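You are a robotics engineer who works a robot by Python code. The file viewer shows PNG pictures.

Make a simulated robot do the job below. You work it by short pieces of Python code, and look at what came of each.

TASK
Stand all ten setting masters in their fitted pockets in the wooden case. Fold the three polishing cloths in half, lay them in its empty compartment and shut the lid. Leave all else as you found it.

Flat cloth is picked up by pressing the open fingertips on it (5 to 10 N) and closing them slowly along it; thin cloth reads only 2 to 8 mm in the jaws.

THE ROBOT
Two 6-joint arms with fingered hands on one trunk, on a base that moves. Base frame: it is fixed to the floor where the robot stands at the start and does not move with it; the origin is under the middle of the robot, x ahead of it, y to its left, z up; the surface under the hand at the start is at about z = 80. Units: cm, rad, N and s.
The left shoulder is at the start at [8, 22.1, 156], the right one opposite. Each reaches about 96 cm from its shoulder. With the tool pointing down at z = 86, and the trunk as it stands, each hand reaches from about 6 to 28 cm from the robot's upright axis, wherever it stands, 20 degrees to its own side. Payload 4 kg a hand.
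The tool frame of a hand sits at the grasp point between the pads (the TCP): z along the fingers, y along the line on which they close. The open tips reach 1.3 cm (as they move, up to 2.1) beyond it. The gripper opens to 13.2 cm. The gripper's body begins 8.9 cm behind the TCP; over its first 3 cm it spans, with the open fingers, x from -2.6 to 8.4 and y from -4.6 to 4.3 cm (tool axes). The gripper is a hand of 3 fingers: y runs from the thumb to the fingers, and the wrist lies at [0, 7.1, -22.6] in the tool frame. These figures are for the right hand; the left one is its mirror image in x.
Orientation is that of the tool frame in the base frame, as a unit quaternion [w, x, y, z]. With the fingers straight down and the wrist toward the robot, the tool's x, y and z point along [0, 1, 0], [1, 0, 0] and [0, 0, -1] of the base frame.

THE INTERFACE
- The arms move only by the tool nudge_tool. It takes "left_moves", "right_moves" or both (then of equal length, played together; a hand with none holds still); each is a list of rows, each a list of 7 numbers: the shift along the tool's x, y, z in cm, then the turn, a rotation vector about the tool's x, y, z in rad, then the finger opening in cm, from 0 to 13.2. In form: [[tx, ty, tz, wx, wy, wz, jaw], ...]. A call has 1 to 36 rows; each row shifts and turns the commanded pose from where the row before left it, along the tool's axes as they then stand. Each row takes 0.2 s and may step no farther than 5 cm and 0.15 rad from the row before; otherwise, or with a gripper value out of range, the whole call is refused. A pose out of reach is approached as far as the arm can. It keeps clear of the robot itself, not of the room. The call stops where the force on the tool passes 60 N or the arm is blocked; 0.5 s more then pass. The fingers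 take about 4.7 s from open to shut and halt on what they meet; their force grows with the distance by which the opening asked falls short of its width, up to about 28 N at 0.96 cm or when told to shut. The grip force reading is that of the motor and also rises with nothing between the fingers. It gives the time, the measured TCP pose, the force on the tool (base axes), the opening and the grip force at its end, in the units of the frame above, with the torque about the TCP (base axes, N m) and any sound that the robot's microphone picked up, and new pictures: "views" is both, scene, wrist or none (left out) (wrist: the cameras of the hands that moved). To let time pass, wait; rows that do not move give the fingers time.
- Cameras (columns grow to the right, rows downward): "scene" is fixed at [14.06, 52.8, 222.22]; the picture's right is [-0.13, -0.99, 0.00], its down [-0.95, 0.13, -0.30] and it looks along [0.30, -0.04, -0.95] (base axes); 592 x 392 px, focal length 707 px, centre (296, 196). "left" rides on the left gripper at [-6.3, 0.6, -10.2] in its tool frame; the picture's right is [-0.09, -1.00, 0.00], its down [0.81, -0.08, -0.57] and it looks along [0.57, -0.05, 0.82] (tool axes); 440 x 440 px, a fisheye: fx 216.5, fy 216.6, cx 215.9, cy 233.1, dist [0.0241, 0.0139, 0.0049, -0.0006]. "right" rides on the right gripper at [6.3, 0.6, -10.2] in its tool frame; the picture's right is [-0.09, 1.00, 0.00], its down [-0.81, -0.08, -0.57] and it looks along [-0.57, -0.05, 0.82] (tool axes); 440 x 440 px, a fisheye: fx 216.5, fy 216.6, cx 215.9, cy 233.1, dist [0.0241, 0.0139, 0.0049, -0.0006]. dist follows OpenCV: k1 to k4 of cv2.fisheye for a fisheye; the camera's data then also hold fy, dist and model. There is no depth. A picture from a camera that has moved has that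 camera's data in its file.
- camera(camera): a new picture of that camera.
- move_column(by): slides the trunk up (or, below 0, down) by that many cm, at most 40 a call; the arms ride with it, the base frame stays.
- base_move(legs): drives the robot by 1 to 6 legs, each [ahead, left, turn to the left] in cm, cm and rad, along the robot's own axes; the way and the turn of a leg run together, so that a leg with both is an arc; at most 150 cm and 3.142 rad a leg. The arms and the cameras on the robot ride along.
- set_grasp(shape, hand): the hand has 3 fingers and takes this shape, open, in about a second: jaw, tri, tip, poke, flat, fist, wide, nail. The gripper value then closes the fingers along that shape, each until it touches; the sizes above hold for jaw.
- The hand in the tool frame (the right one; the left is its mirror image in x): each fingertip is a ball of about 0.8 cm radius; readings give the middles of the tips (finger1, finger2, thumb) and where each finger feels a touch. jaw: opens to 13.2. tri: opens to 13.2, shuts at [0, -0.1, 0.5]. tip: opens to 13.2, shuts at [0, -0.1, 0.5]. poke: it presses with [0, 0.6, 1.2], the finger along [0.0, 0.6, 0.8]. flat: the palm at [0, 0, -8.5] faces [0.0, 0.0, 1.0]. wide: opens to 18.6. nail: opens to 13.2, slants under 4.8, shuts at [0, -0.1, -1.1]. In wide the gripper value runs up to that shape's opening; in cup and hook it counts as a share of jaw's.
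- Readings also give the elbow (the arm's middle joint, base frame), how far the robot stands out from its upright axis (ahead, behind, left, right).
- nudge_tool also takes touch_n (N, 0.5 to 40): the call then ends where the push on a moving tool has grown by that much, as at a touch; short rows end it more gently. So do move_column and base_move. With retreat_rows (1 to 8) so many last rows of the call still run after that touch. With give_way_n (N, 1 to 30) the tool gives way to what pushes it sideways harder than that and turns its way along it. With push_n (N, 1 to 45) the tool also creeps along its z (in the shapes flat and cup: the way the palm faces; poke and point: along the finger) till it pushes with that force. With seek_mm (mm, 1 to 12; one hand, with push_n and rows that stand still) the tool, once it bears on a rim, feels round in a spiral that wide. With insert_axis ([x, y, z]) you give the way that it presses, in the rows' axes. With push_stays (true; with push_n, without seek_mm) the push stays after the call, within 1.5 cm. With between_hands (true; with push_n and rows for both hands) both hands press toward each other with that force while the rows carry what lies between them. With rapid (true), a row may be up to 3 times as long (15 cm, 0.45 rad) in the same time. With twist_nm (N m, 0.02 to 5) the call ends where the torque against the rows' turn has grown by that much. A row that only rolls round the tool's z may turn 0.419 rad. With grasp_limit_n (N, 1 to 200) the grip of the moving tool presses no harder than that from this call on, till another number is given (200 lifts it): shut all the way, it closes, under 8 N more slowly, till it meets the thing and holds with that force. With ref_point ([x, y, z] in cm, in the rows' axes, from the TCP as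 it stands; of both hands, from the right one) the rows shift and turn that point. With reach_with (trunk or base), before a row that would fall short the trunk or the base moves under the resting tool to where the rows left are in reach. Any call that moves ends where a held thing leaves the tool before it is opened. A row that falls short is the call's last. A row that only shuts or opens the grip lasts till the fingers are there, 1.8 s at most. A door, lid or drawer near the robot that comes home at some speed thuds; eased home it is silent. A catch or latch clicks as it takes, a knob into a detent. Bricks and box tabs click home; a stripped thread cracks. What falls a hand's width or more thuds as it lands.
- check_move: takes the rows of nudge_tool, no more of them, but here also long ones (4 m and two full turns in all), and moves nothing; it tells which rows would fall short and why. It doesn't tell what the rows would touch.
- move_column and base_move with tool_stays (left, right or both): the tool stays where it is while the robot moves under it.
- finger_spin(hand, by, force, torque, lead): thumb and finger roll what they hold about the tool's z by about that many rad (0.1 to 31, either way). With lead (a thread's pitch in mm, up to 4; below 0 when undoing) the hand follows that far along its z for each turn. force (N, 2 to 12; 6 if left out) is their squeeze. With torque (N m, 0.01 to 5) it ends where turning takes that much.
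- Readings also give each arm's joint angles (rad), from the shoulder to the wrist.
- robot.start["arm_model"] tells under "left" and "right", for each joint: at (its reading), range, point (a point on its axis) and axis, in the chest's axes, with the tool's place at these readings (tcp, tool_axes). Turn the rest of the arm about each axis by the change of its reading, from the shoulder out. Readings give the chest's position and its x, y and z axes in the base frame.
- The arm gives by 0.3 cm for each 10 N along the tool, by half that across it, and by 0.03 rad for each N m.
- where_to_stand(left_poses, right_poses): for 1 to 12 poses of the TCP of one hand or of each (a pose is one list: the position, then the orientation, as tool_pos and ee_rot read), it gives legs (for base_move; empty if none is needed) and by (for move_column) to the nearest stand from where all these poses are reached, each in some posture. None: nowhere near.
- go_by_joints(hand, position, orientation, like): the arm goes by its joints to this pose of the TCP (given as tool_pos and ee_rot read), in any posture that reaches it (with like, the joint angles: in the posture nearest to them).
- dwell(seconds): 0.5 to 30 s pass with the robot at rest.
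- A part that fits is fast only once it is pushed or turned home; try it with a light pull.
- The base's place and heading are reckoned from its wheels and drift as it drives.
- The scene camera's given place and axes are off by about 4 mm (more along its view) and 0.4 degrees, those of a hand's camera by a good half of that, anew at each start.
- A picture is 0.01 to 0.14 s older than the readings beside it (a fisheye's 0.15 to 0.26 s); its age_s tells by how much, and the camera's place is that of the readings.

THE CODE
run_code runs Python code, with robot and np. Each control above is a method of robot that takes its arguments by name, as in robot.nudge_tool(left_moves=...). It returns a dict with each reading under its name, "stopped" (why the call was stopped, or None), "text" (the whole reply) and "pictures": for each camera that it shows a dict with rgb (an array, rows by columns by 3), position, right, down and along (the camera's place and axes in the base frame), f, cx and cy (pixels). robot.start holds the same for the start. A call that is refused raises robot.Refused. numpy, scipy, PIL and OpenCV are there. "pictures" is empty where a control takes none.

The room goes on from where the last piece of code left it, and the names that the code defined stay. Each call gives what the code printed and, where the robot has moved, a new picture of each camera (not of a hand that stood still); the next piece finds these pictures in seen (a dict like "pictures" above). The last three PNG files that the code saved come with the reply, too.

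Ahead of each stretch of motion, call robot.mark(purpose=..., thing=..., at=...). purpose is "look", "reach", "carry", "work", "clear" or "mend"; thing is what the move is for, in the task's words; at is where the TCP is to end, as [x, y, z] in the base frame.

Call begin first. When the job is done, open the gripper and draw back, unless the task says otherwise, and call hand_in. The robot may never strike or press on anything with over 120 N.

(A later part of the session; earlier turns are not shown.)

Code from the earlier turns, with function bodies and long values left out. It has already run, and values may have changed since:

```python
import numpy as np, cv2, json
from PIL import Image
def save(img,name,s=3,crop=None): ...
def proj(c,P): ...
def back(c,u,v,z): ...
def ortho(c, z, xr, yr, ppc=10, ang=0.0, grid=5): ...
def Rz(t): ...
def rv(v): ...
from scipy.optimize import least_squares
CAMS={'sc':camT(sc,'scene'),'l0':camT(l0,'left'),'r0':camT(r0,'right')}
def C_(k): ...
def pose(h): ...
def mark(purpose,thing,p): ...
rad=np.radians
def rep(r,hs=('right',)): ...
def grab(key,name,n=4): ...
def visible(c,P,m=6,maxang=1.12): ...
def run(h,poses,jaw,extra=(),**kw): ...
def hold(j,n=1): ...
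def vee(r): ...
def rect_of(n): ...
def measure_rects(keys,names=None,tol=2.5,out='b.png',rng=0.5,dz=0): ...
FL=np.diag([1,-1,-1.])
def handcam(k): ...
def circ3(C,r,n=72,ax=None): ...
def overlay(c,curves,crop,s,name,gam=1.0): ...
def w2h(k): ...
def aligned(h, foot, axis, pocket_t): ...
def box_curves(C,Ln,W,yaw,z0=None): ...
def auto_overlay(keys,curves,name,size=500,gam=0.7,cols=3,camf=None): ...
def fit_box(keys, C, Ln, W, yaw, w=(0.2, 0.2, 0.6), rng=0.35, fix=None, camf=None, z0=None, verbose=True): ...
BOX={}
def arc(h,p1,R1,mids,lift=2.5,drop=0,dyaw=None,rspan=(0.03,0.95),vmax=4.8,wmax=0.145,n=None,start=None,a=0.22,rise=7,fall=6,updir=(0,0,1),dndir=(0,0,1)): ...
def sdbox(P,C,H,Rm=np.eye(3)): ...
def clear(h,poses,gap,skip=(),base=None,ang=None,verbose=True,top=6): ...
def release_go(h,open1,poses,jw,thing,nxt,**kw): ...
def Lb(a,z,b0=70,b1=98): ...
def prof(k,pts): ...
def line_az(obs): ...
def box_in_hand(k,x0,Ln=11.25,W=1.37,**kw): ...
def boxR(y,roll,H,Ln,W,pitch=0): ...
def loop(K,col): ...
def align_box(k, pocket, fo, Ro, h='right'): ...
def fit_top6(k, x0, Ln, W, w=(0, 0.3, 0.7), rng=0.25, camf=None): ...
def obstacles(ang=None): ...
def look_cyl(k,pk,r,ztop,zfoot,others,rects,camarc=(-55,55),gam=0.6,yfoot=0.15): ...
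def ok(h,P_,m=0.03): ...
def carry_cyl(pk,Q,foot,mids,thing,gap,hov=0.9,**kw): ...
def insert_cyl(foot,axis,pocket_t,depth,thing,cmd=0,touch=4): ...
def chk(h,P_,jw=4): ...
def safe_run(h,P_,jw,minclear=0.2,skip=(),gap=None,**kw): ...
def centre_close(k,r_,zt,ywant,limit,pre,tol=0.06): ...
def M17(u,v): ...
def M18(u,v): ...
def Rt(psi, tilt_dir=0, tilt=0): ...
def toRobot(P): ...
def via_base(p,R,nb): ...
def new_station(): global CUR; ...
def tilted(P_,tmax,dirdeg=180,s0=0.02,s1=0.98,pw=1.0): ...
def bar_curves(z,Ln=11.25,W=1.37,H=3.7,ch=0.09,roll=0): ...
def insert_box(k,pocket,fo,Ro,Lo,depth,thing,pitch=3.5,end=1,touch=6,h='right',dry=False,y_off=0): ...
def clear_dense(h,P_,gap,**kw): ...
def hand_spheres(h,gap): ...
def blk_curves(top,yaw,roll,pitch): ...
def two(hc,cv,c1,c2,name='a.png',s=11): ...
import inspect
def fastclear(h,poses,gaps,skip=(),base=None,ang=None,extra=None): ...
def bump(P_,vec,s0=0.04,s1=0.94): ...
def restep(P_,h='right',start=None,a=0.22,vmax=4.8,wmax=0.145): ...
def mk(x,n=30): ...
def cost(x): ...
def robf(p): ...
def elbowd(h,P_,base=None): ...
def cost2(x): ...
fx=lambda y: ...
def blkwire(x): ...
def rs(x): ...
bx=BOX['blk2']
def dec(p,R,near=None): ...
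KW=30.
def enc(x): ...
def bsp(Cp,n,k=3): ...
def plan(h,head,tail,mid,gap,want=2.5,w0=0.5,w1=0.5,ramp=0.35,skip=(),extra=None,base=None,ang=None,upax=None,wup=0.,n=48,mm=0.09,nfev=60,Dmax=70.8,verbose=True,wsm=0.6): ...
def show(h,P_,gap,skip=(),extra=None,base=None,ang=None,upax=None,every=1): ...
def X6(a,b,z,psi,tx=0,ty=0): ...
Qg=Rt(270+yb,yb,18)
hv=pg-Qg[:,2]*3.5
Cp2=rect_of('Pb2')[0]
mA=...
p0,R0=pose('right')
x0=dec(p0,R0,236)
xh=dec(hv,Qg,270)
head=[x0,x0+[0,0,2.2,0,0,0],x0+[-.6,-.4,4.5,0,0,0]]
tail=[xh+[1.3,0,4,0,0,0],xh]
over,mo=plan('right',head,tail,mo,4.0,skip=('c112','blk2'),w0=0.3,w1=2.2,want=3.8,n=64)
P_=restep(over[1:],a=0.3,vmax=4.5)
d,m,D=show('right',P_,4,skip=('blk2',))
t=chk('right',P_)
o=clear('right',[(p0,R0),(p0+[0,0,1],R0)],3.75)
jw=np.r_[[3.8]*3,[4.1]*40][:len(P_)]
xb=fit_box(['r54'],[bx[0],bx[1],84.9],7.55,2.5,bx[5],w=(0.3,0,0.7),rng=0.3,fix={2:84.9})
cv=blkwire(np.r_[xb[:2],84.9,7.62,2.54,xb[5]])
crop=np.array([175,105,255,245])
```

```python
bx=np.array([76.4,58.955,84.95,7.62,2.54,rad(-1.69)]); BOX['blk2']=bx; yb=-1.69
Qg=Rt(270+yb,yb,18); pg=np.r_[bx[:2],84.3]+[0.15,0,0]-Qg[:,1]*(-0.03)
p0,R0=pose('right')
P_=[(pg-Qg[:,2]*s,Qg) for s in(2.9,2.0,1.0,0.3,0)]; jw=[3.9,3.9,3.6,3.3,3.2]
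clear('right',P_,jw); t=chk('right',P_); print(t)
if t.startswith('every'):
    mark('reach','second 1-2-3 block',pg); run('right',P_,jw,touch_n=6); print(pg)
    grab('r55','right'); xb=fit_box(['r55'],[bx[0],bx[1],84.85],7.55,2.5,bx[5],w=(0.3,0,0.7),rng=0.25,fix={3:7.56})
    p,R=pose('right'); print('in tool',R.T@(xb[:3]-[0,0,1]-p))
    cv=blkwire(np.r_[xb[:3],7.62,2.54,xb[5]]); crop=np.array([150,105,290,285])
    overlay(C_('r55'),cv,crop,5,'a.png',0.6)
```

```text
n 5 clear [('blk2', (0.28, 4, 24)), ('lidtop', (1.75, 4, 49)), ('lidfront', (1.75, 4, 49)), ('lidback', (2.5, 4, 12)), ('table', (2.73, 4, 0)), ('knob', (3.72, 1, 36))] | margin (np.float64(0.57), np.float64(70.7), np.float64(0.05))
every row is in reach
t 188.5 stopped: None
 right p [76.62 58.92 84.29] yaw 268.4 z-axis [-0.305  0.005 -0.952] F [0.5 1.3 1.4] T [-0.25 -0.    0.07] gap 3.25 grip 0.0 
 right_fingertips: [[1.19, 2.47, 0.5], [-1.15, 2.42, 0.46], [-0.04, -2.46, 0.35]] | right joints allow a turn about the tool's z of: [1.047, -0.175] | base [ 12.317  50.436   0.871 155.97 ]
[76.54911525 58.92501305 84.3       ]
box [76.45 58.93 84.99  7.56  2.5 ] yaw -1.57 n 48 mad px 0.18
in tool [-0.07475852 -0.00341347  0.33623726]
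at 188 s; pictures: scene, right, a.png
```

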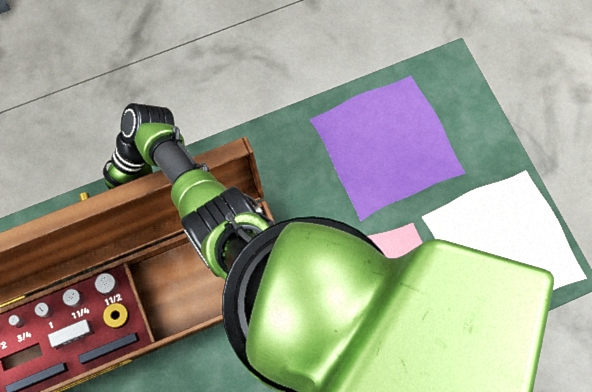

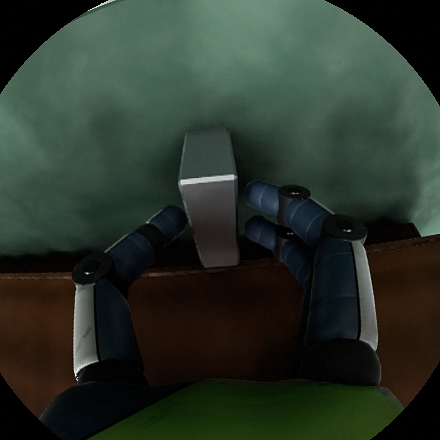

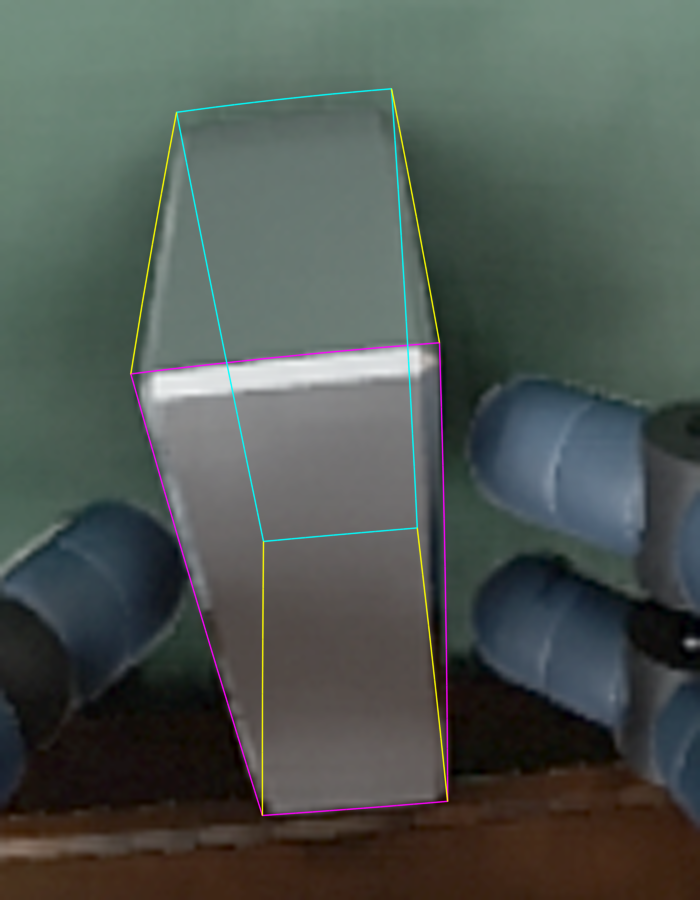

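```python
rep(robot.nudge_tool(right_moves=hold(0,2),grasp_limit_n=26,views='none'))
grab('r56','right'); xb=fit_box(['r56'],xb[:3],7.55,2.5,xb[5],w=(0.3,0,0.7),rng=0.25,fix={3:7.56})
pg,Qg=pose('right'); BOX.pop('blk2')
Rb=Qg.T@Rz(xb[5]); cb=Qg.T@(np.r_[xb[:2],85-2.54]-pg); fo=Qg.T@(np.r_[xb[:2],79.92]-pg); upax=Rb[:,2]*0.999999
EXB=np.array([np.r_[cb+Rb@[sx*3.5,sy*1.0,sz*2.25],0.35] for sx in(-1,0,1) for sy in(-1,1) for sz in(-1,1)])
Qp=Rz(-np.pi/2)@Rb.T; pp=Cp2+[0,0,1.0]-Qp@fo; xg=dec(pg,Qg,270); xp=dec(pp,Qp,540); print(xg,xp)
head=[xg,xg+[0.5,0,1.5,0,0,0],xg+[2.2,0,5,0,0,0]]
cA,mA2=plan('right',head,[xp+[0,0,5.5,0,0,0],xp+[0,0,3,0,0,0],xp],mA,2.5,skip=('table',),extra=EXB,upax=upax,wup=6,w0=0.2,w1=0.6,want=3.5,n=72,nfev=30,wsm=0.5,Dmax=69.5,mm=0.11)
P_=restep(cA[1:],start=(pg,Qg),a=0.1); show('right',P_,2.5,extra=EXB,upax=upax);
```

```text
t 190.4 stopped: None
 right p [76.53 58.91 84.23] yaw 268.4 z-axis [-0.303  0.003 -0.953] F [1.  1.3 0.9] T [-0.22  0.03  0.09] gap 2.17 grip 25.9 
 left_mean force: [-0.95, 0.46, -0.22] | right_mean force: [0.08, 1.48, 1.21] | right_fingertips: [[1.25, 1.84, 0.5], [-1.19, 1.83, 0.41], [-0.05, -1.79, 0.3]] | right_touch: [[1.13, 1.25, 0.52], [-1.19, 1.29, 0.54], [-0.1, -1.32, 0.25]] | right joints allow a turn about the tool's z of: [1.047, -0.175] | base [ 12.317  50.436   0.871 155.96 ]
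box [76.41 58.91 85.04  7.56  2.48] yaw -1.93 n 48 mad px 0.22
[ 7.65275215e+01  5.89119454e+01  8.42300000e+01  1.40504402e+02
  9.23381319e+00 -9.82366665e-02] [ 5.82689924e+01  9.09597716e+01  8.84005876e+01  2.82887937e+02
  2.13206160e-01 -9.23187411e+00]
cost 150.1 L 82.6
0 [76.9 58.9 85.3] psi 268 lean (18,-0) d 0.8 m 0.65 D 70.1 e 47.3 tilt 0
1 [77.9 59.2 87.2] psi 269 lean (17,-0) d 1.5 m 0.61 D 69.5 e 47.2 tilt 0
2 [79.5 60.3 89.6] psi 270 lean (17,0) d 2.7 m 0.57 D 69.3 e 48.2 tilt 1
3 [81.7 62.3 92.3] psi 273 lean (16,1) d 4.3 m 0.54 D 69.6 e 50.2 tilt 1
4 [83.8 65.2 95.4] psi 277 lean (15,2) d 3.5 m 0.52 D 70.2 e 52.6 tilt 2
5 [85.1 68.2 98.7] psi 281 lean (14,4) d 3.9 m 0.49 D 70.6 e 54.5 tilt 3
6 [ 85.2  71.4 102.2] psi 286 lean (14,5) d 4.8 m 0.42 D 70.6 e 55.5 tilt 3
7 [ 84.3  74.5 105.6] psi 292 lean (14,7) d 5.5 m 0.34 D 70.4 e 55.9 tilt 3
8 [ 82.6  77.7 108.6] psi 297 lean (13,8) d 3.8 m 0.26 D 70.1 e 55.9 tilt 2
9 [ 80.2  81.  110.9] psi 303 lean (13,10) d 3.6 m 0.20 D 69.9 e 55.7 tilt 2
10 [ 77.3  84.3 112.4] psi 310 lean (12,12) d 4.5 m 0.15 D 69.9 e 55.3 tilt 1
11 [ 73.9  87.6 113. ] psi 317 lean (11,13) d 4.8 m 0.12 D 70.0 e 54.7 tilt 1
12 [ 70.5  90.3 112.4] psi 325 lean (8,13) d 4.3 m 0.11 D 70.2 e 53.9 tilt 2
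13 [ 67.6  92.2 111.1] psi 333 lean (5,13) d 3.4 m 0.11 D 70.4 e 52.9 tilt 3
14 [ 65.4  93.4 109.2] psi 341 lean (2,13) d 4.1 m 0.11 D 70.5 e 51.9 tilt 5
15 [ 63.6  94.  107.3] psi 349 lean (-1,12) d 5.7 m 0.11 D 70.6 e 50.9 tilt 7
16 [ 62.4  94.2 105.3] psi 357 lean (-4,10) d 6.0 m 0.11 D 70.6 e 49.9 tilt 9
17 [ 61.5  94.2 103.4] psi 4 lean (-6,9) d 6.1 m 0.11 D 70.6 e 48.9 tilt 10
18 [ 60.9  94.  101.6] psi 12 lean (-9,7) d 6.0 m 0.11 D 70.6 e 48.0 tilt 11
19 [ 60.4  93.7 100.1] psi 20 lean (-11,5) d 6.2 m 0.11 D 70.6 e 47.2 tilt 12
20 [60.  93.3 98.8] psi 28 lean (-13,4) d 6.6 m 0.11 D 70.6 e 46.5 tilt 12
21 [59.7 93.  97.7] psi 36 lean (-14,2) d 7.0 m 0.11 D 70.7 e 45.8 tilt 12
22 [59.5 92.8 96.8] psi 44 lean (-16,1) d 6.2 m 0.11 D 70.7 e 45.2 tilt 11
23 [59.3 92.5 96.1] psi 53 lean (-16,0) d 5.6 m 0.11 D 70.7 e 44.6 tilt 10
24 [59.2 92.3 95.6] psi 61 lean (-17,-1) d 5.1 m 0.11 D 70.6 e 44.0 tilt 9
25 [59.1 92.1 95.1] psi 69 lean (-17,-2) d 4.7 m 0.11 D 70.4 e 43.3 tilt 8
26 [59.  91.9 94.8] psi 77 lean (-17,-3) d 4.4 m 0.12 D 70.2 e 42.5 tilt 7
27 [58.9 91.8 94.5] psi 86 lean (-17,-4) d 4.2 m 0.13 D 69.9 e 41.7 tilt 5
28 [58.8 91.7 94.3] psi 94 lean (-16,-5) d 4.1 m 0.15 D 69.4 e 40.8 tilt 4
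29 [58.8 91.6 94.2] psi 102 lean (-15,-6) d 4.1 m 0.17 D 68.9 e 39.8 tilt 3
30 [58.7 91.5 94.1] psi 110 lean (-14,-8) d 4.1 m 0.21 D 68.2 e 38.9 tilt 2
31 [58.7 91.4 94. ] psi 118 lean (-13,-9) d 4.2 m 0.26 D 67.4 e 37.9 tilt 2
32 [58.6 91.4 93.9] psi 127 lean (-12,-10) d 4.4 m 0.32 D 66.6 e 37.0 tilt 2
33 [58.6 91.3 93.9] psi 135 lean (-11,-11) d 4.7 m 0.39 D 65.7 e 36.1 tilt 2
34 [58.5 91.3 93.9] psi 143 lean (-9,-12) d 4.8 m 0.47 D 64.7 e 35.2 tilt 3
35 [58.5 91.2 93.8] psi 151 lean (-7,-13) d 4.6 m 0.56 D 63.8 e 34.5 tilt 2
36 [58.4 91.1 93.8] psi 159 lean (-5,-15) d 4.4 m 0.66 D 62.8 e 33.8 tilt 2
37 [58.4 91.1 93.6] psi 167 lean (-3,-16) d 4.2 m 0.76 D 62.1 e 33.2 tilt 2
38 [58.3 91.  93.2] psi 174 lean (-1,-17) d 3.9 m 0.87 D 61.6 e 32.8 tilt 1
39 [58.3 91.  91.7] psi 179 lean (0,-18) d 3.1 m 0.97 D 62.1 e 32.7 tilt 0
40 [58.3 91.  89.6] psi 180 lean (0,-18) d 1.6 m 1.04 D 63.5 e 33.0 tilt 0
41 [58.3 91.  88.4] psi 180 lean (0,-18) d 1.0 m 1.07 D 64.4 e 33.2 tilt 0
at 190 s; pictures: scene, right
```

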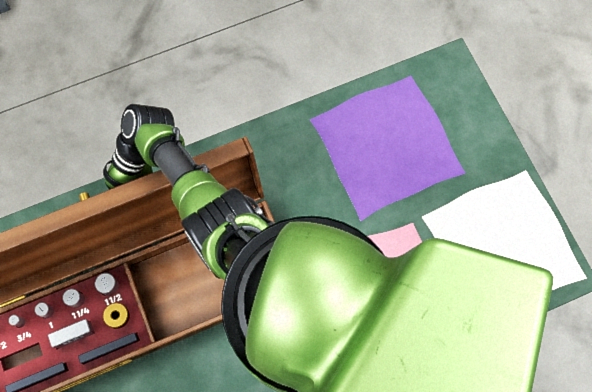

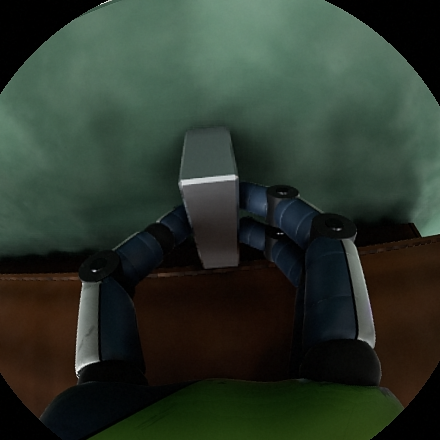

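```python
src=inspect.getsource(plan).replace("4*np.maximum(0,D-max(Dmax,D[0],D[-1]))","4*np.maximum(0,D-np.maximum(Dmax,np.maximum(D[0]-0.1*np.linalg.norm(X[:,:3]-X[0,:3],axis=1),D[-1]-0.1*np.linalg.norm(X[:,:3]-X[-1,:3],axis=1))))")
exec(src)
cA,mA3=plan('right',head,[xp+[0,0,5.5,0,0,0],xp+[0,0,3,0,0,0],xp],mA2,2.5,skip=('table',),extra=EXB,upax=upax,wup=5,w0=0.2,w1=0.6,want=3.5,n=72,nfev=25,wsm=0.5,Dmax=69.5,mm=0.11)
psis=np.unwrap([dec(*x)[3]/KW for x in cA]); psis=np.degrees(psis-psis[0])+268.4; k=int(np.argmax(psis>345))
PA=restep(cA[1:k+1],start=(pg,Qg),a=0.25,vmax=4.6); PB=restep(cA[k+1:],start=cA[k],a=0.12,wmax=0.147)
print(len(PA),len(PB)); d,m,D=show('right',PA+PB,2.5,extra=EXB,upax=upax,every=2)
t1=chk('right',PA); t2=chk('right',(PA+PB)[1::2]+[PB[-1]]); print(t1,t2)
if t1.startswith('every') and t2.startswith('every') and len(PB)<=36 and d[4:-4].min()>3:
    mark('carry','second 1-2-3 block',pp); run('right',PA,0); grab('r57','right')
    save(np.hstack([CAMS['r56']['rgb'],CAMS['r57']['rgb']]),'a.png',2)
```

```text
cost 153.1 L 83.2
19 27
0 [76.9 58.9 85.2] psi 268 lean (18,-0) d 0.8 m 0.64 D 70.2 e 47.3 tilt 0
2 [79.  59.5 89.2] psi 270 lean (17,0) d 2.2 m 0.56 D 69.1 e 47.7 tilt 0
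4 [82.8 62.  95.5] psi 276 lean (17,2) d 4.2 m 0.44 D 69.2 e 51.1 tilt 1
6 [ 85.   67.  102.4] psi 285 lean (16,5) d 3.8 m 0.32 D 69.5 e 54.3 tilt 1
8 [ 83.2  73.7 108.1] psi 294 lean (15,8) d 4.1 m 0.21 D 69.0 e 54.9 tilt 1
10 [ 78.9  80.6 111.6] psi 304 lean (13,10) d 3.9 m 0.14 D 68.4 e 54.4 tilt 1
12 [ 73.   87.2 112.7] psi 315 lean (10,11) d 4.4 m 0.11 D 68.4 e 53.1 tilt 2
14 [ 67.2  92.  110.8] psi 330 lean (5,11) d 3.4 m 0.11 D 68.9 e 51.4 tilt 6
16 [ 64.6  93.6 108.5] psi 341 lean (1,10) d 4.6 m 0.11 D 69.3 e 50.2 tilt 8
18 [ 63.6  94.  107.3] psi 346 lean (-1,9) d 5.5 m 0.11 D 69.4 e 49.6 tilt 9
20 [ 62.7  94.3 105.7] psi 352 lean (-3,8) d 6.0 m 0.11 D 69.5 e 48.9 tilt 11
22 [ 61.3  94.2 102.4] psi 7 lean (-8,5) d 6.0 m 0.11 D 69.5 e 47.2 tilt 14
24 [60.4 93.7 99.3] psi 23 lean (-13,1) d 6.3 m 0.11 D 69.5 e 45.5 tilt 16
26 [59.8 93.  97.1] psi 39 lean (-15,-2) d 6.3 m 0.11 D 69.6 e 44.2 tilt 16
28 [59.4 92.5 95.7] psi 55 lean (-17,-4) d 5.0 m 0.11 D 69.6 e 43.0 tilt 14
30 [59.1 92.  94.8] psi 72 lean (-17,-6) d 4.3 m 0.11 D 69.3 e 41.7 tilt 11
32 [58.9 91.7 94.3] psi 89 lean (-17,-7) d 4.0 m 0.14 D 68.8 e 40.3 tilt 7
34 [58.8 91.5 94. ] psi 106 lean (-15,-9) d 4.0 m 0.20 D 67.9 e 38.7 tilt 4
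36 [58.7 91.3 93.8] psi 122 lean (-13,-10) d 4.3 m 0.30 D 66.7 e 37.1 tilt 2
38 [58.6 91.2 93.8] psi 139 lean (-9,-12) d 4.8 m 0.44 D 65.0 e 35.5 tilt 2
40 [58.4 91.1 93.8] psi 155 lean (-6,-14) d 4.5 m 0.61 D 63.2 e 34.1 tilt 2
42 [58.3 91.  93.3] psi 172 lean (-2,-16) d 4.0 m 0.83 D 61.7 e 32.9 tilt 1
44 [58.3 91.  89.7] psi 180 lean (0,-18) d 1.7 m 1.04 D 63.4 e 32.9 tilt 0
45 [58.3 91.  88.4] psi 180 lean (0,-18) d 1.0 m 1.07 D 64.4 e 33.2 tilt 0
every row is in reach every row is in reach
t 195.1 stopped: None
 right p [ 63.61  94.04 107.44] yaw 346.2 z-axis [ 0.015 -0.158 -0.987] F [ 0.4  0.1 -7. ] T [ 0.01  0.06 -0.01] gap 2.12 grip 26.1 
 right_fingertips: [[1.25, 1.84, 0.5], [-1.19, 1.83, 0.41], [-0.05, -1.79, 0.3]] | right_touch: [[1.16, 1.26, 0.44], [-1.21, 1.32, 0.55], [0.03, -1.3, 0.4]] | right joints allow a turn about the tool's z of: [1.571, -0.524] | base [ 12.317  50.436   0.871 155.97 ]
at 195 s; pictures: scene, right, a.png
```

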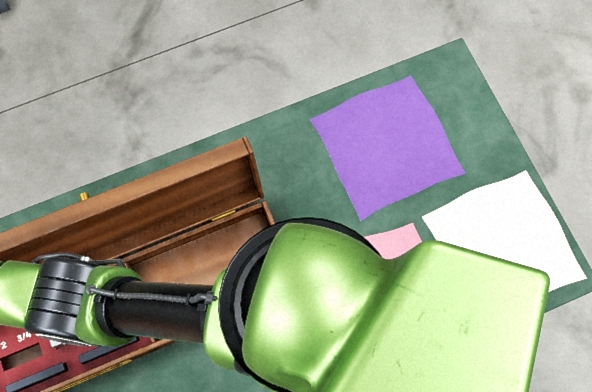

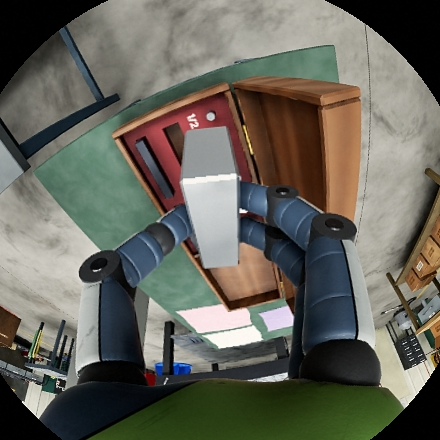

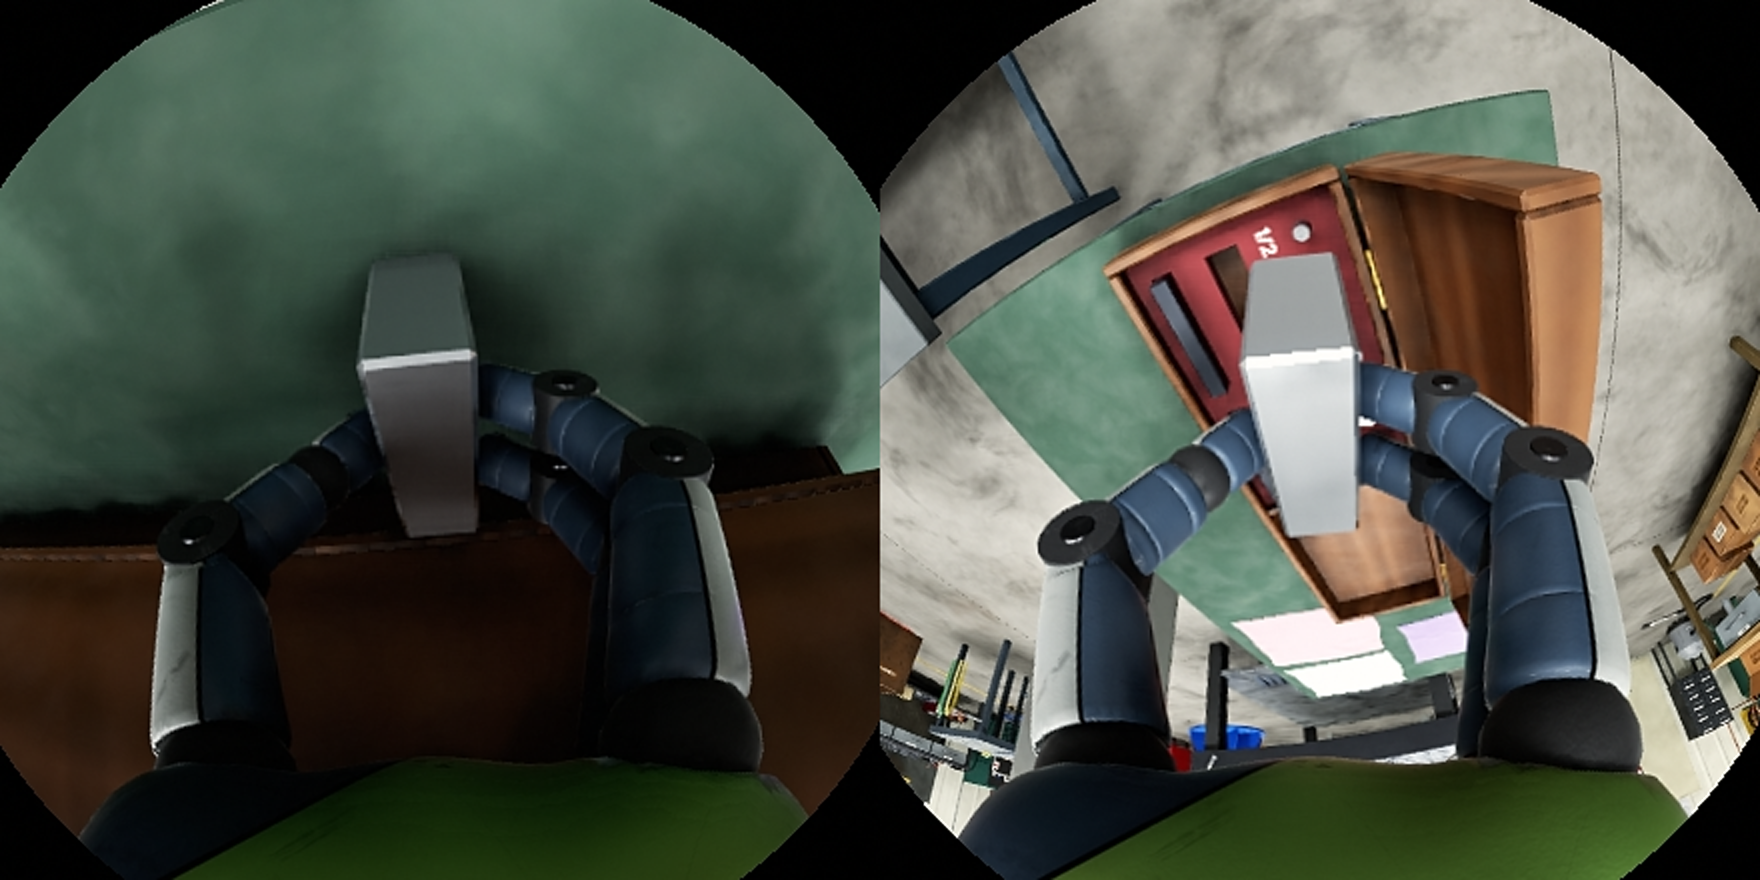

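```python
t=chk('right',PB); print(t)
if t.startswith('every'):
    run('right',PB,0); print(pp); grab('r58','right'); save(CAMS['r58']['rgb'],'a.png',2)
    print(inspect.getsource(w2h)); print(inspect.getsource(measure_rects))
```

```text
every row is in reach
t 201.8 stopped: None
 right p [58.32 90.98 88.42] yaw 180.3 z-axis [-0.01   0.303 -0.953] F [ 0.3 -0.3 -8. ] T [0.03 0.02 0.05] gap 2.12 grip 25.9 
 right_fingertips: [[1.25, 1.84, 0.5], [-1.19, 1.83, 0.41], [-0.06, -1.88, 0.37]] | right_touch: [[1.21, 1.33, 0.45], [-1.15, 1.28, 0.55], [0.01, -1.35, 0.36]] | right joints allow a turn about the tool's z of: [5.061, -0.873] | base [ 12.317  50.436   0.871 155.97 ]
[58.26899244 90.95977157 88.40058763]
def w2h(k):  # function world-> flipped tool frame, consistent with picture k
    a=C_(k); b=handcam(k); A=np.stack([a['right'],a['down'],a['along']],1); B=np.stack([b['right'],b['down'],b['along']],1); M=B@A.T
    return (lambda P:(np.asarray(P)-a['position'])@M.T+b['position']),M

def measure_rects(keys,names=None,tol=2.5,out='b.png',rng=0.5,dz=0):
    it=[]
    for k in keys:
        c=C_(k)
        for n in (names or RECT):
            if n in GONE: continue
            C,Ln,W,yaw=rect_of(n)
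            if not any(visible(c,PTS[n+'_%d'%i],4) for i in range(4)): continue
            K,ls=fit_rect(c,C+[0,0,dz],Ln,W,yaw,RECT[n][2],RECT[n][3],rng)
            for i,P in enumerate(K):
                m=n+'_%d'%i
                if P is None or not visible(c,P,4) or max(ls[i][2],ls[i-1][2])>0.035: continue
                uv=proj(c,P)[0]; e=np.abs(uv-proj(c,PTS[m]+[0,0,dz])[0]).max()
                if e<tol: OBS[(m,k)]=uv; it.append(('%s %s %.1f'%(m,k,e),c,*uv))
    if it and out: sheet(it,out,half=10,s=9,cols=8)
at 202 s; pictures: scene, right, a.png
```

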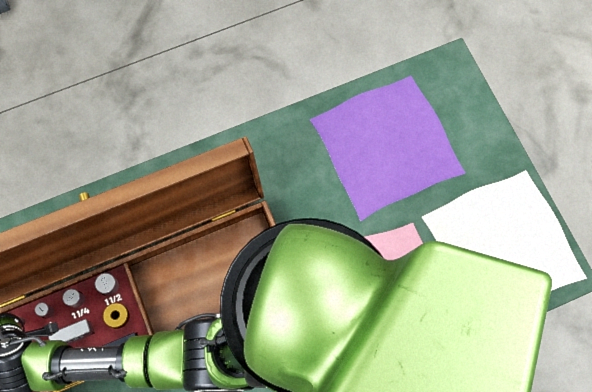

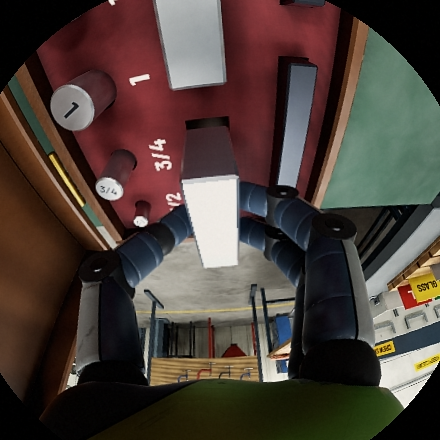

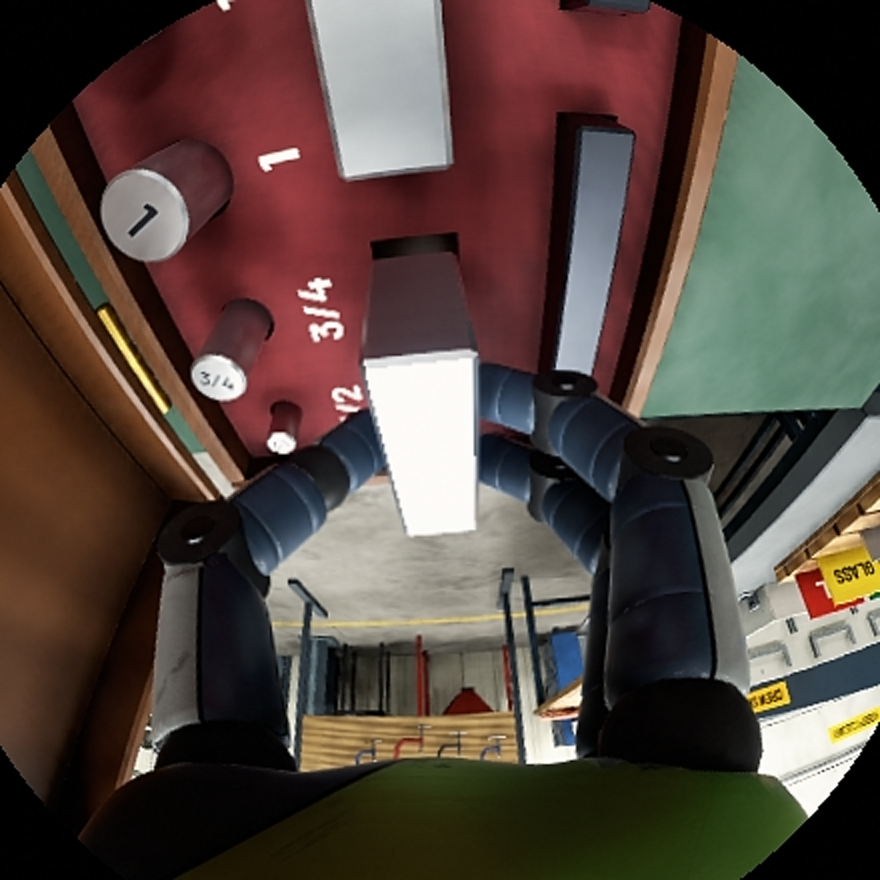

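```python
cm=C_('r58'); p,R=pose('right'); ct=p+R@(cb+Rb@[0,0,2.54]); print(ct)
x6=fit_top6('r58',[ct[0],ct[1],ct[2],-np.pi/2,0],7.5,2.42,camf=C_)
cv,foW,RoW=blk_curves(x6[:3],x6[3],0,x6[4]); print(foW)
Cq,Lq,Wq,yq=rect_of('Pb2'); K=[Cq+Rz(yq)@[sx*Lq/2,sy*Wq/2,0] for sx,sy in((1,1),(1,-1),(-1,-1),(-1,1))]
cv=cv+loop(K,(0,255,255))
for n in ('Pp2','Pb1'):
    C1,L1,W1,y1=rect_of(n); cv+=loop([C1+Rz(y1)@[sx*L1/2,sy*W1/2,0] for sx,sy in((1,1),(1,-1),(-1,-1),(-1,1))],(0,128,255))
two(cm,cv,[175,108,245,145],[175,165,245,202],'a.png',11)
overlay(cm,cv,np.array([150,40,330,280]),4,'b.png',0.7)
```

```text
[58.31438474 91.09803768 89.1899905 ]
r58 top [58.24 91.52 88.74] yaw -89.82 pitch 2.68 mad 0.28 [12 30 12 30]
[58.24095874 91.75524747 83.66824902]
at 202 s; pictures: a.png, b.png
```

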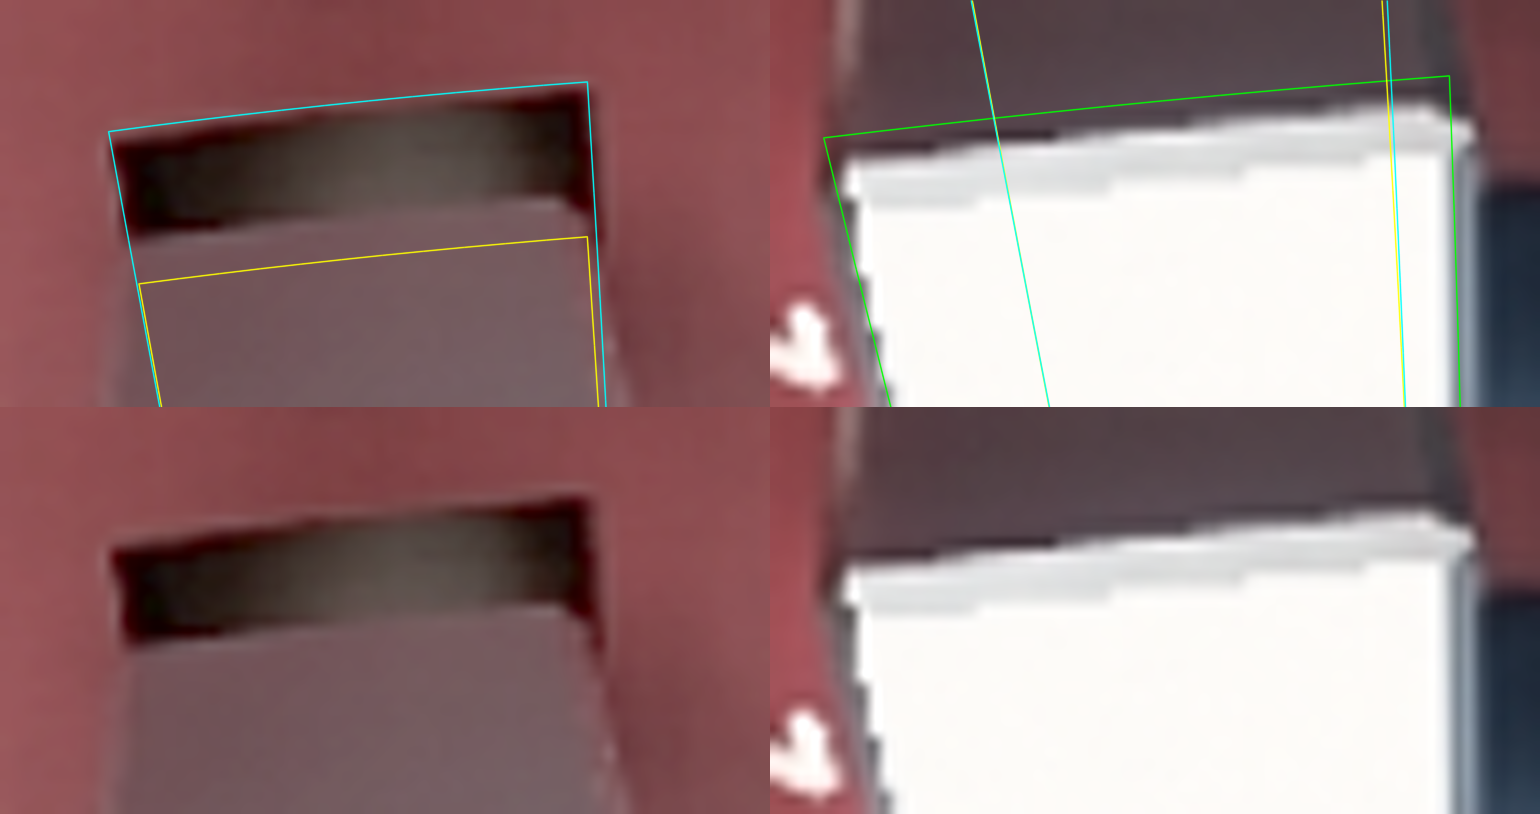

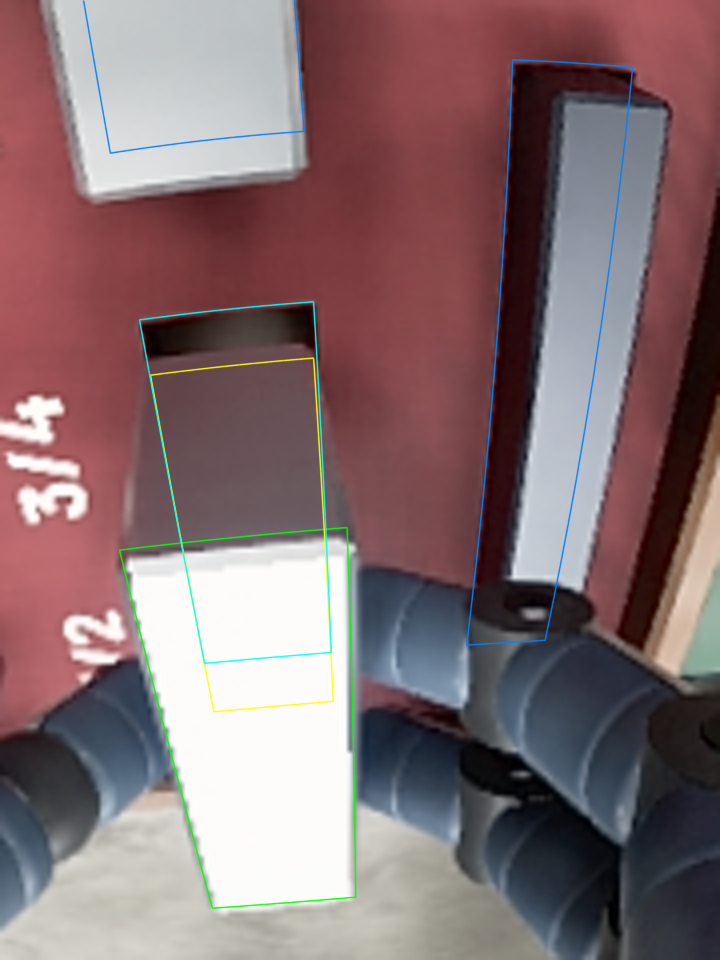

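```python
def blkc(p,R,cb,Rb):
    s=((1,1),(1,-1),(-1,-1),(-1,1))
    return loop([p+R@(cb+Rb@[sx*3.81,sy*1.27,2.42]) for sx,sy in s],(0,255,0))+loop([p+R@(cb+Rb@[sx*3.81,sy*1.27,-2.42]) for sx,sy in s],(255,255,0))
rows_=[]
for k,(pp_,RR) in (('r56',(pg,Qg)),('r58',(p,R))):
    cv=blkc(pp_,RR,cb,Rb); g=0.45 if k=='r56' else 0.8
    rows_.append(np.hstack([overlay(C_(k),cv,np.array(cr),8,None,g) for cr in([175,112,245,150],[175,165,245,203],[185,240,255,278])]))
Image.fromarray(np.vstack(rows_)).save('a.png')
```

```text
at 202 s; pictures: a.png
```

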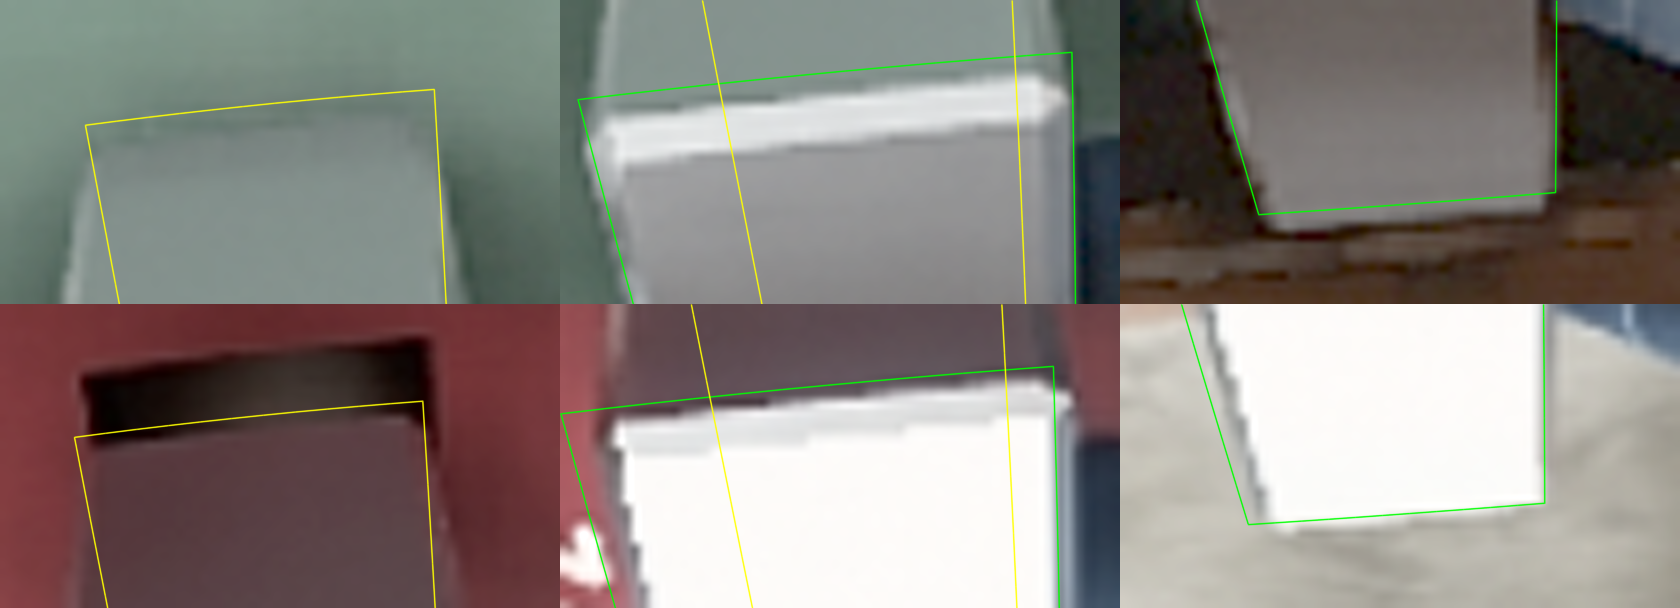

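```python
hc=handcam('r58'); f56,M56=w2h('r56'); f58,M58=w2h('r58')
c0_=f56(np.r_[xb[:2],79.92+2.54]); Ro0=M56@Rz(xb[5]); print('prior',c0_,FL@cb)
ch=0.13; L2,W2,H2=3.81,1.27,2.54
obs=[((L2,W2-ch,-H2+ch),(186.4,129.1)),((L2,-W2+ch,-H2+ch),(225.1,125.4)),((L2,W2-ch,H2-ch),(181.4,179.5)),((L2,-W2+ch,H2-ch),(233.9,174.1)),((-L2+ch,W2-ch,H2),(203.5,267.75)),((-L2+ch,-W2+ch,H2),(237.6,264.75))]
def rs(x):
    Rm=Ro0@rv(x[3:]); o=[]
    for P,uv in obs: o+=list((proj(hc,c0_+Ro0@x[:3]+Rm@P)[0]-uv)/0.5)
    return o+list(x[:3]/[0.3,0.3,0.1])+list(x[3:]/0.01)
s=least_squares(rs,np.zeros(6)); print(s.x[:3].round(3),np.degrees(s.x[3:]).round(2),np.round(s.fun,1))
Ro=Ro0@rv(s.x[3:]); cH=c0_+Ro0@s.x[:3]; foH=cH+Ro@[0,0,-H2]
cm=C_('r58')
for uv in ((175+111/11-.5,108+(549-407)/11-.5),(175+590/11-.5,108+(494-407)/11-.5)): print('pocket corner',back(cm,*uv,83.09).round(3))
print([k_.round(3) for k_ in K])
Wc=lambda P:(np.asarray(P)-hc['position'])@M58+cm['position']
print('block foot centre',Wc(foH).round(3),'axes',(M58.T@Ro).round(4),'pocket',Cq.round(3),np.degrees(yq))
```

```text
prior [ 0.45101429 -0.09313223 -1.72329745] [ 4.20229246e-01  1.50816132e-03 -1.72371073e+00]
[-0.187  0.039 -0.057] [ 0.65 -0.1   0.15] [ 0.5  1.1  0.5 -0.1 -2.1  0.1  1.6 -0.4  0.7 -0.4 -1.  -0.1 -0.6  0.1
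 -0.6  1.1 -0.2  0.3]
pocket corner [59.608 87.261 83.09 ]
pocket corner [56.886 87.23  83.09 ]
[array([56.909, 94.969, 83.091]), array([59.621, 94.965, 83.091]), array([59.611, 87.194, 83.091]), array([56.899, 87.198, 83.091])]
block foot centre [58.28  91.233 84.026] axes [[ 0.0023  0.9999 -0.0102]
 [-1.      0.0023  0.0035]
 [ 0.0036  0.0102  0.9999]] pocket [58.26  91.081 83.091] 89.92388676802479
at 202 s; pictures: none, as the robot has not moved
```

```python
foU=foH+Ro@[0.04,0.013,0]
seq=insert_box('r58','Pb2',foU,Ro,7.62,1.78,'second 1-2-3 block',pitch=4.0,dry=True)
for x in seq: print(x[0].round(2),x[1][:,2].round(3))
o=clear('right',seq,2.2); t=chk('right',seq); print(t)
if t.startswith('every') and o[0][1][0]>0.3:
    r=insert_box('r58','Pb2',foU,Ro,7.62,1.78,'second 1-2-3 block',pitch=4.0,touch=7)
    grab('r59','right'); save(CAMS['r59']['rgb'],'a.png',2)
```

```text
[58.33 90.88 88.35] [-0.018  0.338 -0.941]
[58.33 90.77 88.14] [-0.018  0.371 -0.929]
[58.33 90.77 87.97] [-0.018  0.371 -0.929]
[58.33 90.77 87.77] [-0.018  0.371 -0.929]
[58.33 90.77 87.55] [-0.018  0.371 -0.929]
[58.33 90.67 87.43] [-0.018  0.371 -0.929]
[58.33 90.5  87.43] [-0.018  0.371 -0.929]
[58.33 90.47 87.43] [-0.018  0.371 -0.929]
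[58.33 90.59 87.29] [-0.018  0.344 -0.939]
[58.33 90.7  87.13] [-0.018  0.321 -0.947]
[58.33 90.83 86.94] [-0.018  0.305 -0.952]
[58.33 90.86 86.63] [-0.018  0.305 -0.952]
[58.33 90.86 86.32] [-0.018  0.305 -0.952]
[58.33 90.86 86.01] [-0.018  0.305 -0.952]
[58.33 90.86 85.7 ] [-0.018  0.305 -0.952]
n 15 clear [('insert', (1.02, 14, 0)), ('bar2', (1.46, 14, 2)), ('c34', (1.58, 14, 29)), ('wallL', (3.48, 14, 12)), ('c12', (3.86, 14, 25)), ('blk', (4.06, 14, 3))] | margin (np.float64(0.99), np.float64(66.3), np.float64(0.04))
every row is in reach
t 205.3 stopped: None
 right p [58.24 90.88 85.73] yaw 180.2 z-axis [-0.016  0.305 -0.952] F [ 0.1 -0.3 -7.6] T [0.   0.   0.04] gap 2.12 grip 26.7 
 right_fingertips: [[1.31, 1.62, 0.5], [-1.26, 1.79, 0.42], [-0.03, -1.83, 0.37]] | right_touch: [[1.24, 1.12, 0.44], [-1.16, 1.2, 0.47], [-0.01, -1.3, 0.38]] | right joints allow a turn about the tool's z of: [2.094, -0.698] | base [ 12.317  50.436   0.871 155.97 ]
[58.32971898 90.85529685 85.70296577]
at 205 s; pictures: scene, right, a.png
```

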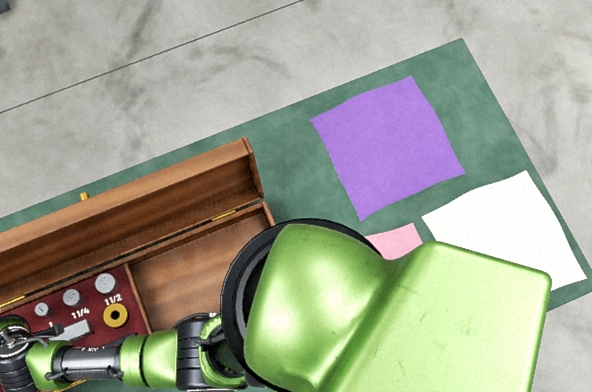

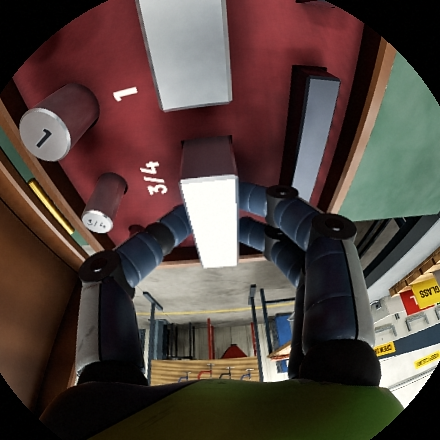

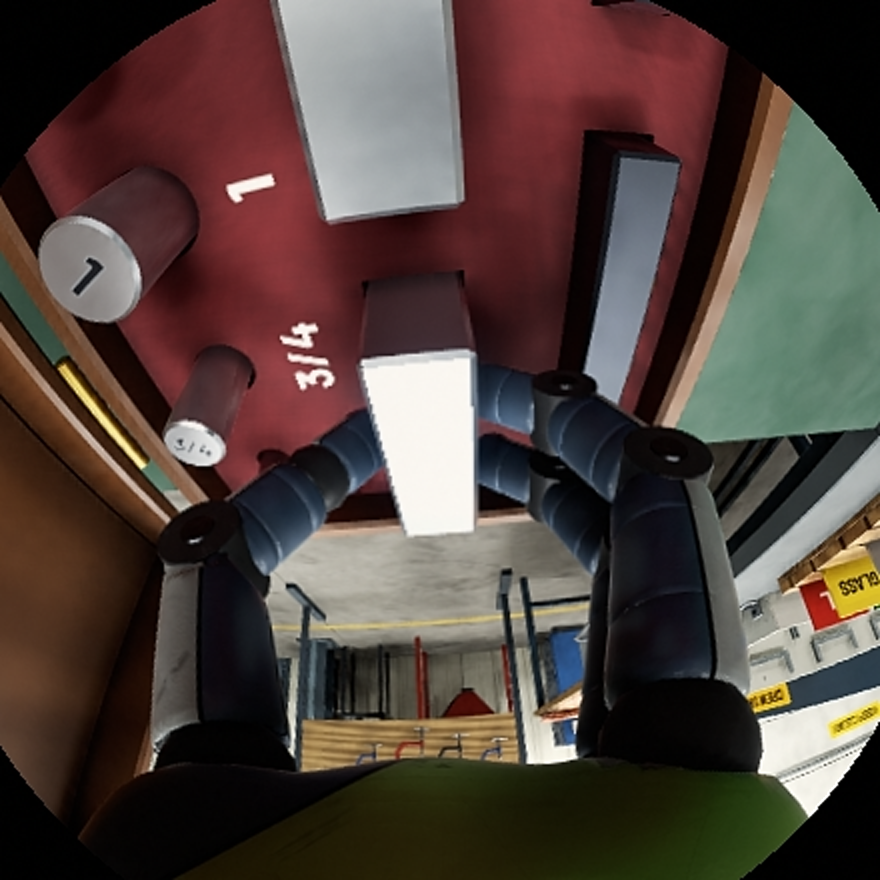

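```python
BOX['blk2']=np.array([58.25,91.1,86.2,7.62,2.54,np.pi/2])
best=[]
for k in CAMS:
    try:
        c_=C_(k)
        for n,P in (('pi',[41,23,80]),('wh',[41,-5,80]),('pu',[70.6,7,80])):
            if visible(c_,np.array(P,float),5): best.append((round(np.linalg.norm(c_['position']-P)/c_['f'],3),k,n))
    except Exception as e: pass
print(sorted(best)[:30])
im=ortho(C_('s50'),80,(24,90),(-22,40),14,0,5); print(type(im))
(im if hasattr(im,'save') else Image.fromarray(im)).save('a.png')
```

```text
[(np.float64(0.099), 'r38', 'pu'), (np.float64(0.1), 'r30', 'pi'), (np.float64(0.1), 'r30b', 'pi'), (np.float64(0.1), 'r37', 'pu'), (np.float64(0.105), 'r12', 'pu'), (np.float64(0.106), 'r11', 'pu'), (np.float64(0.114), 'r36', 'pu'), (np.float64(0.116), 'r24', 'pu'), (np.float64(0.12), 'r10', 'pu'), (np.float64(0.135), 'r37', 'wh'), (np.float64(0.135), 'r38', 'wh'), (np.float64(0.144), 'l0', 'pu'), (np.float64(0.146), 'r36', 'wh'), (np.float64(0.152), 'r4', 'pu'), (np.float64(0.152), 'r9', 'pu'), (np.float64(0.153), 'r3', 'pu'), (np.float64(0.153), 'r42', 'pu'), (np.float64(0.155), 'r5', 'wh'), (np.float64(0.156), 'r0', 'wh'), (np.float64(0.161), 'r2', 'pu'), (np.float64(0.172), 'r1', 'wh'), (np.float64(0.181), 'r5', 'pu'), (np.float64(0.184), 'l0', 'pi'), (np.float64(0.188), 'r49', 'pu'), (np.float64(0.188), 'r50', 'pu'), (np.float64(0.191), 'r48', 'pu'), (np.float64(0.196), 'r1', 'pu'), (np.float64(0.204), 's50', 'pi'), (np.float64(0.204), 'sc', 'pi'), (np.float64(0.204), 'sc1', 'pi')]
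<class 'numpy.ndarray'>
at 205 s; pictures: a.png
```

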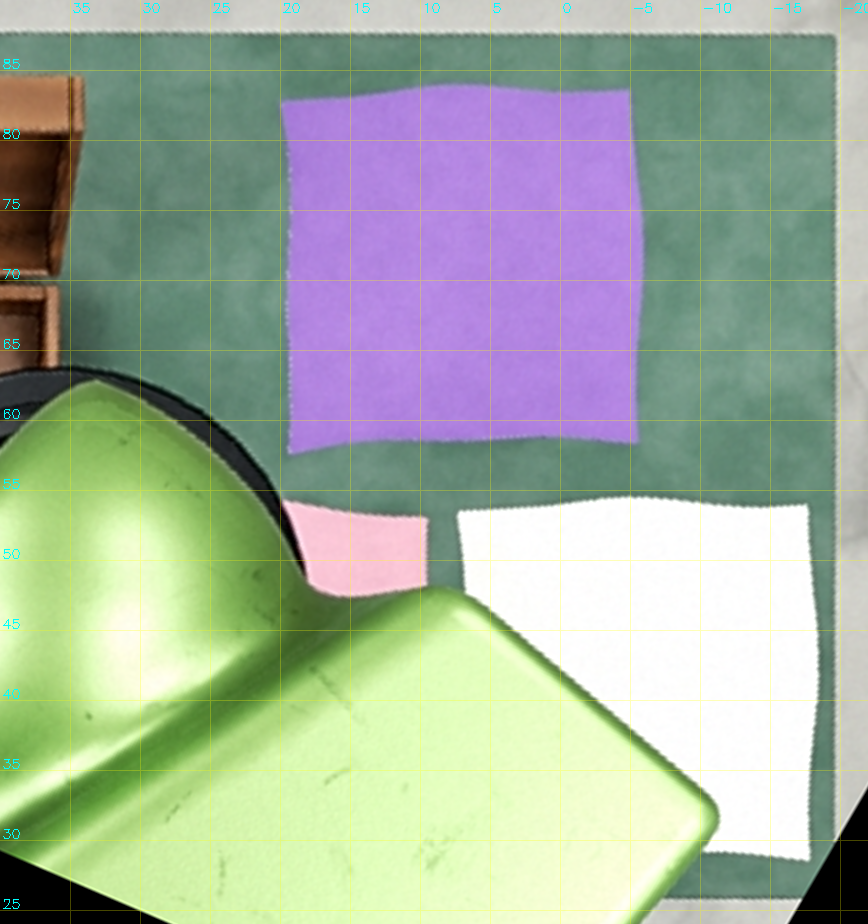

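```python
Image.fromarray(np.hstack([ortho(C_('r38'),80,(55,86),(-8,23),24,0,5),ortho(C_('r30'),80,(26,57),(7,38),24,0,5)])).save('a.png')
Image.fromarray(np.hstack([np.clip(CAMS[k]['rgb'],0,255).astype(np.uint8) for k in('r38','r30')])).resize((1760,880),Image.LANCZOS).save('b.png')
```

```text
at 205 s; pictures: a.png, b.png
```

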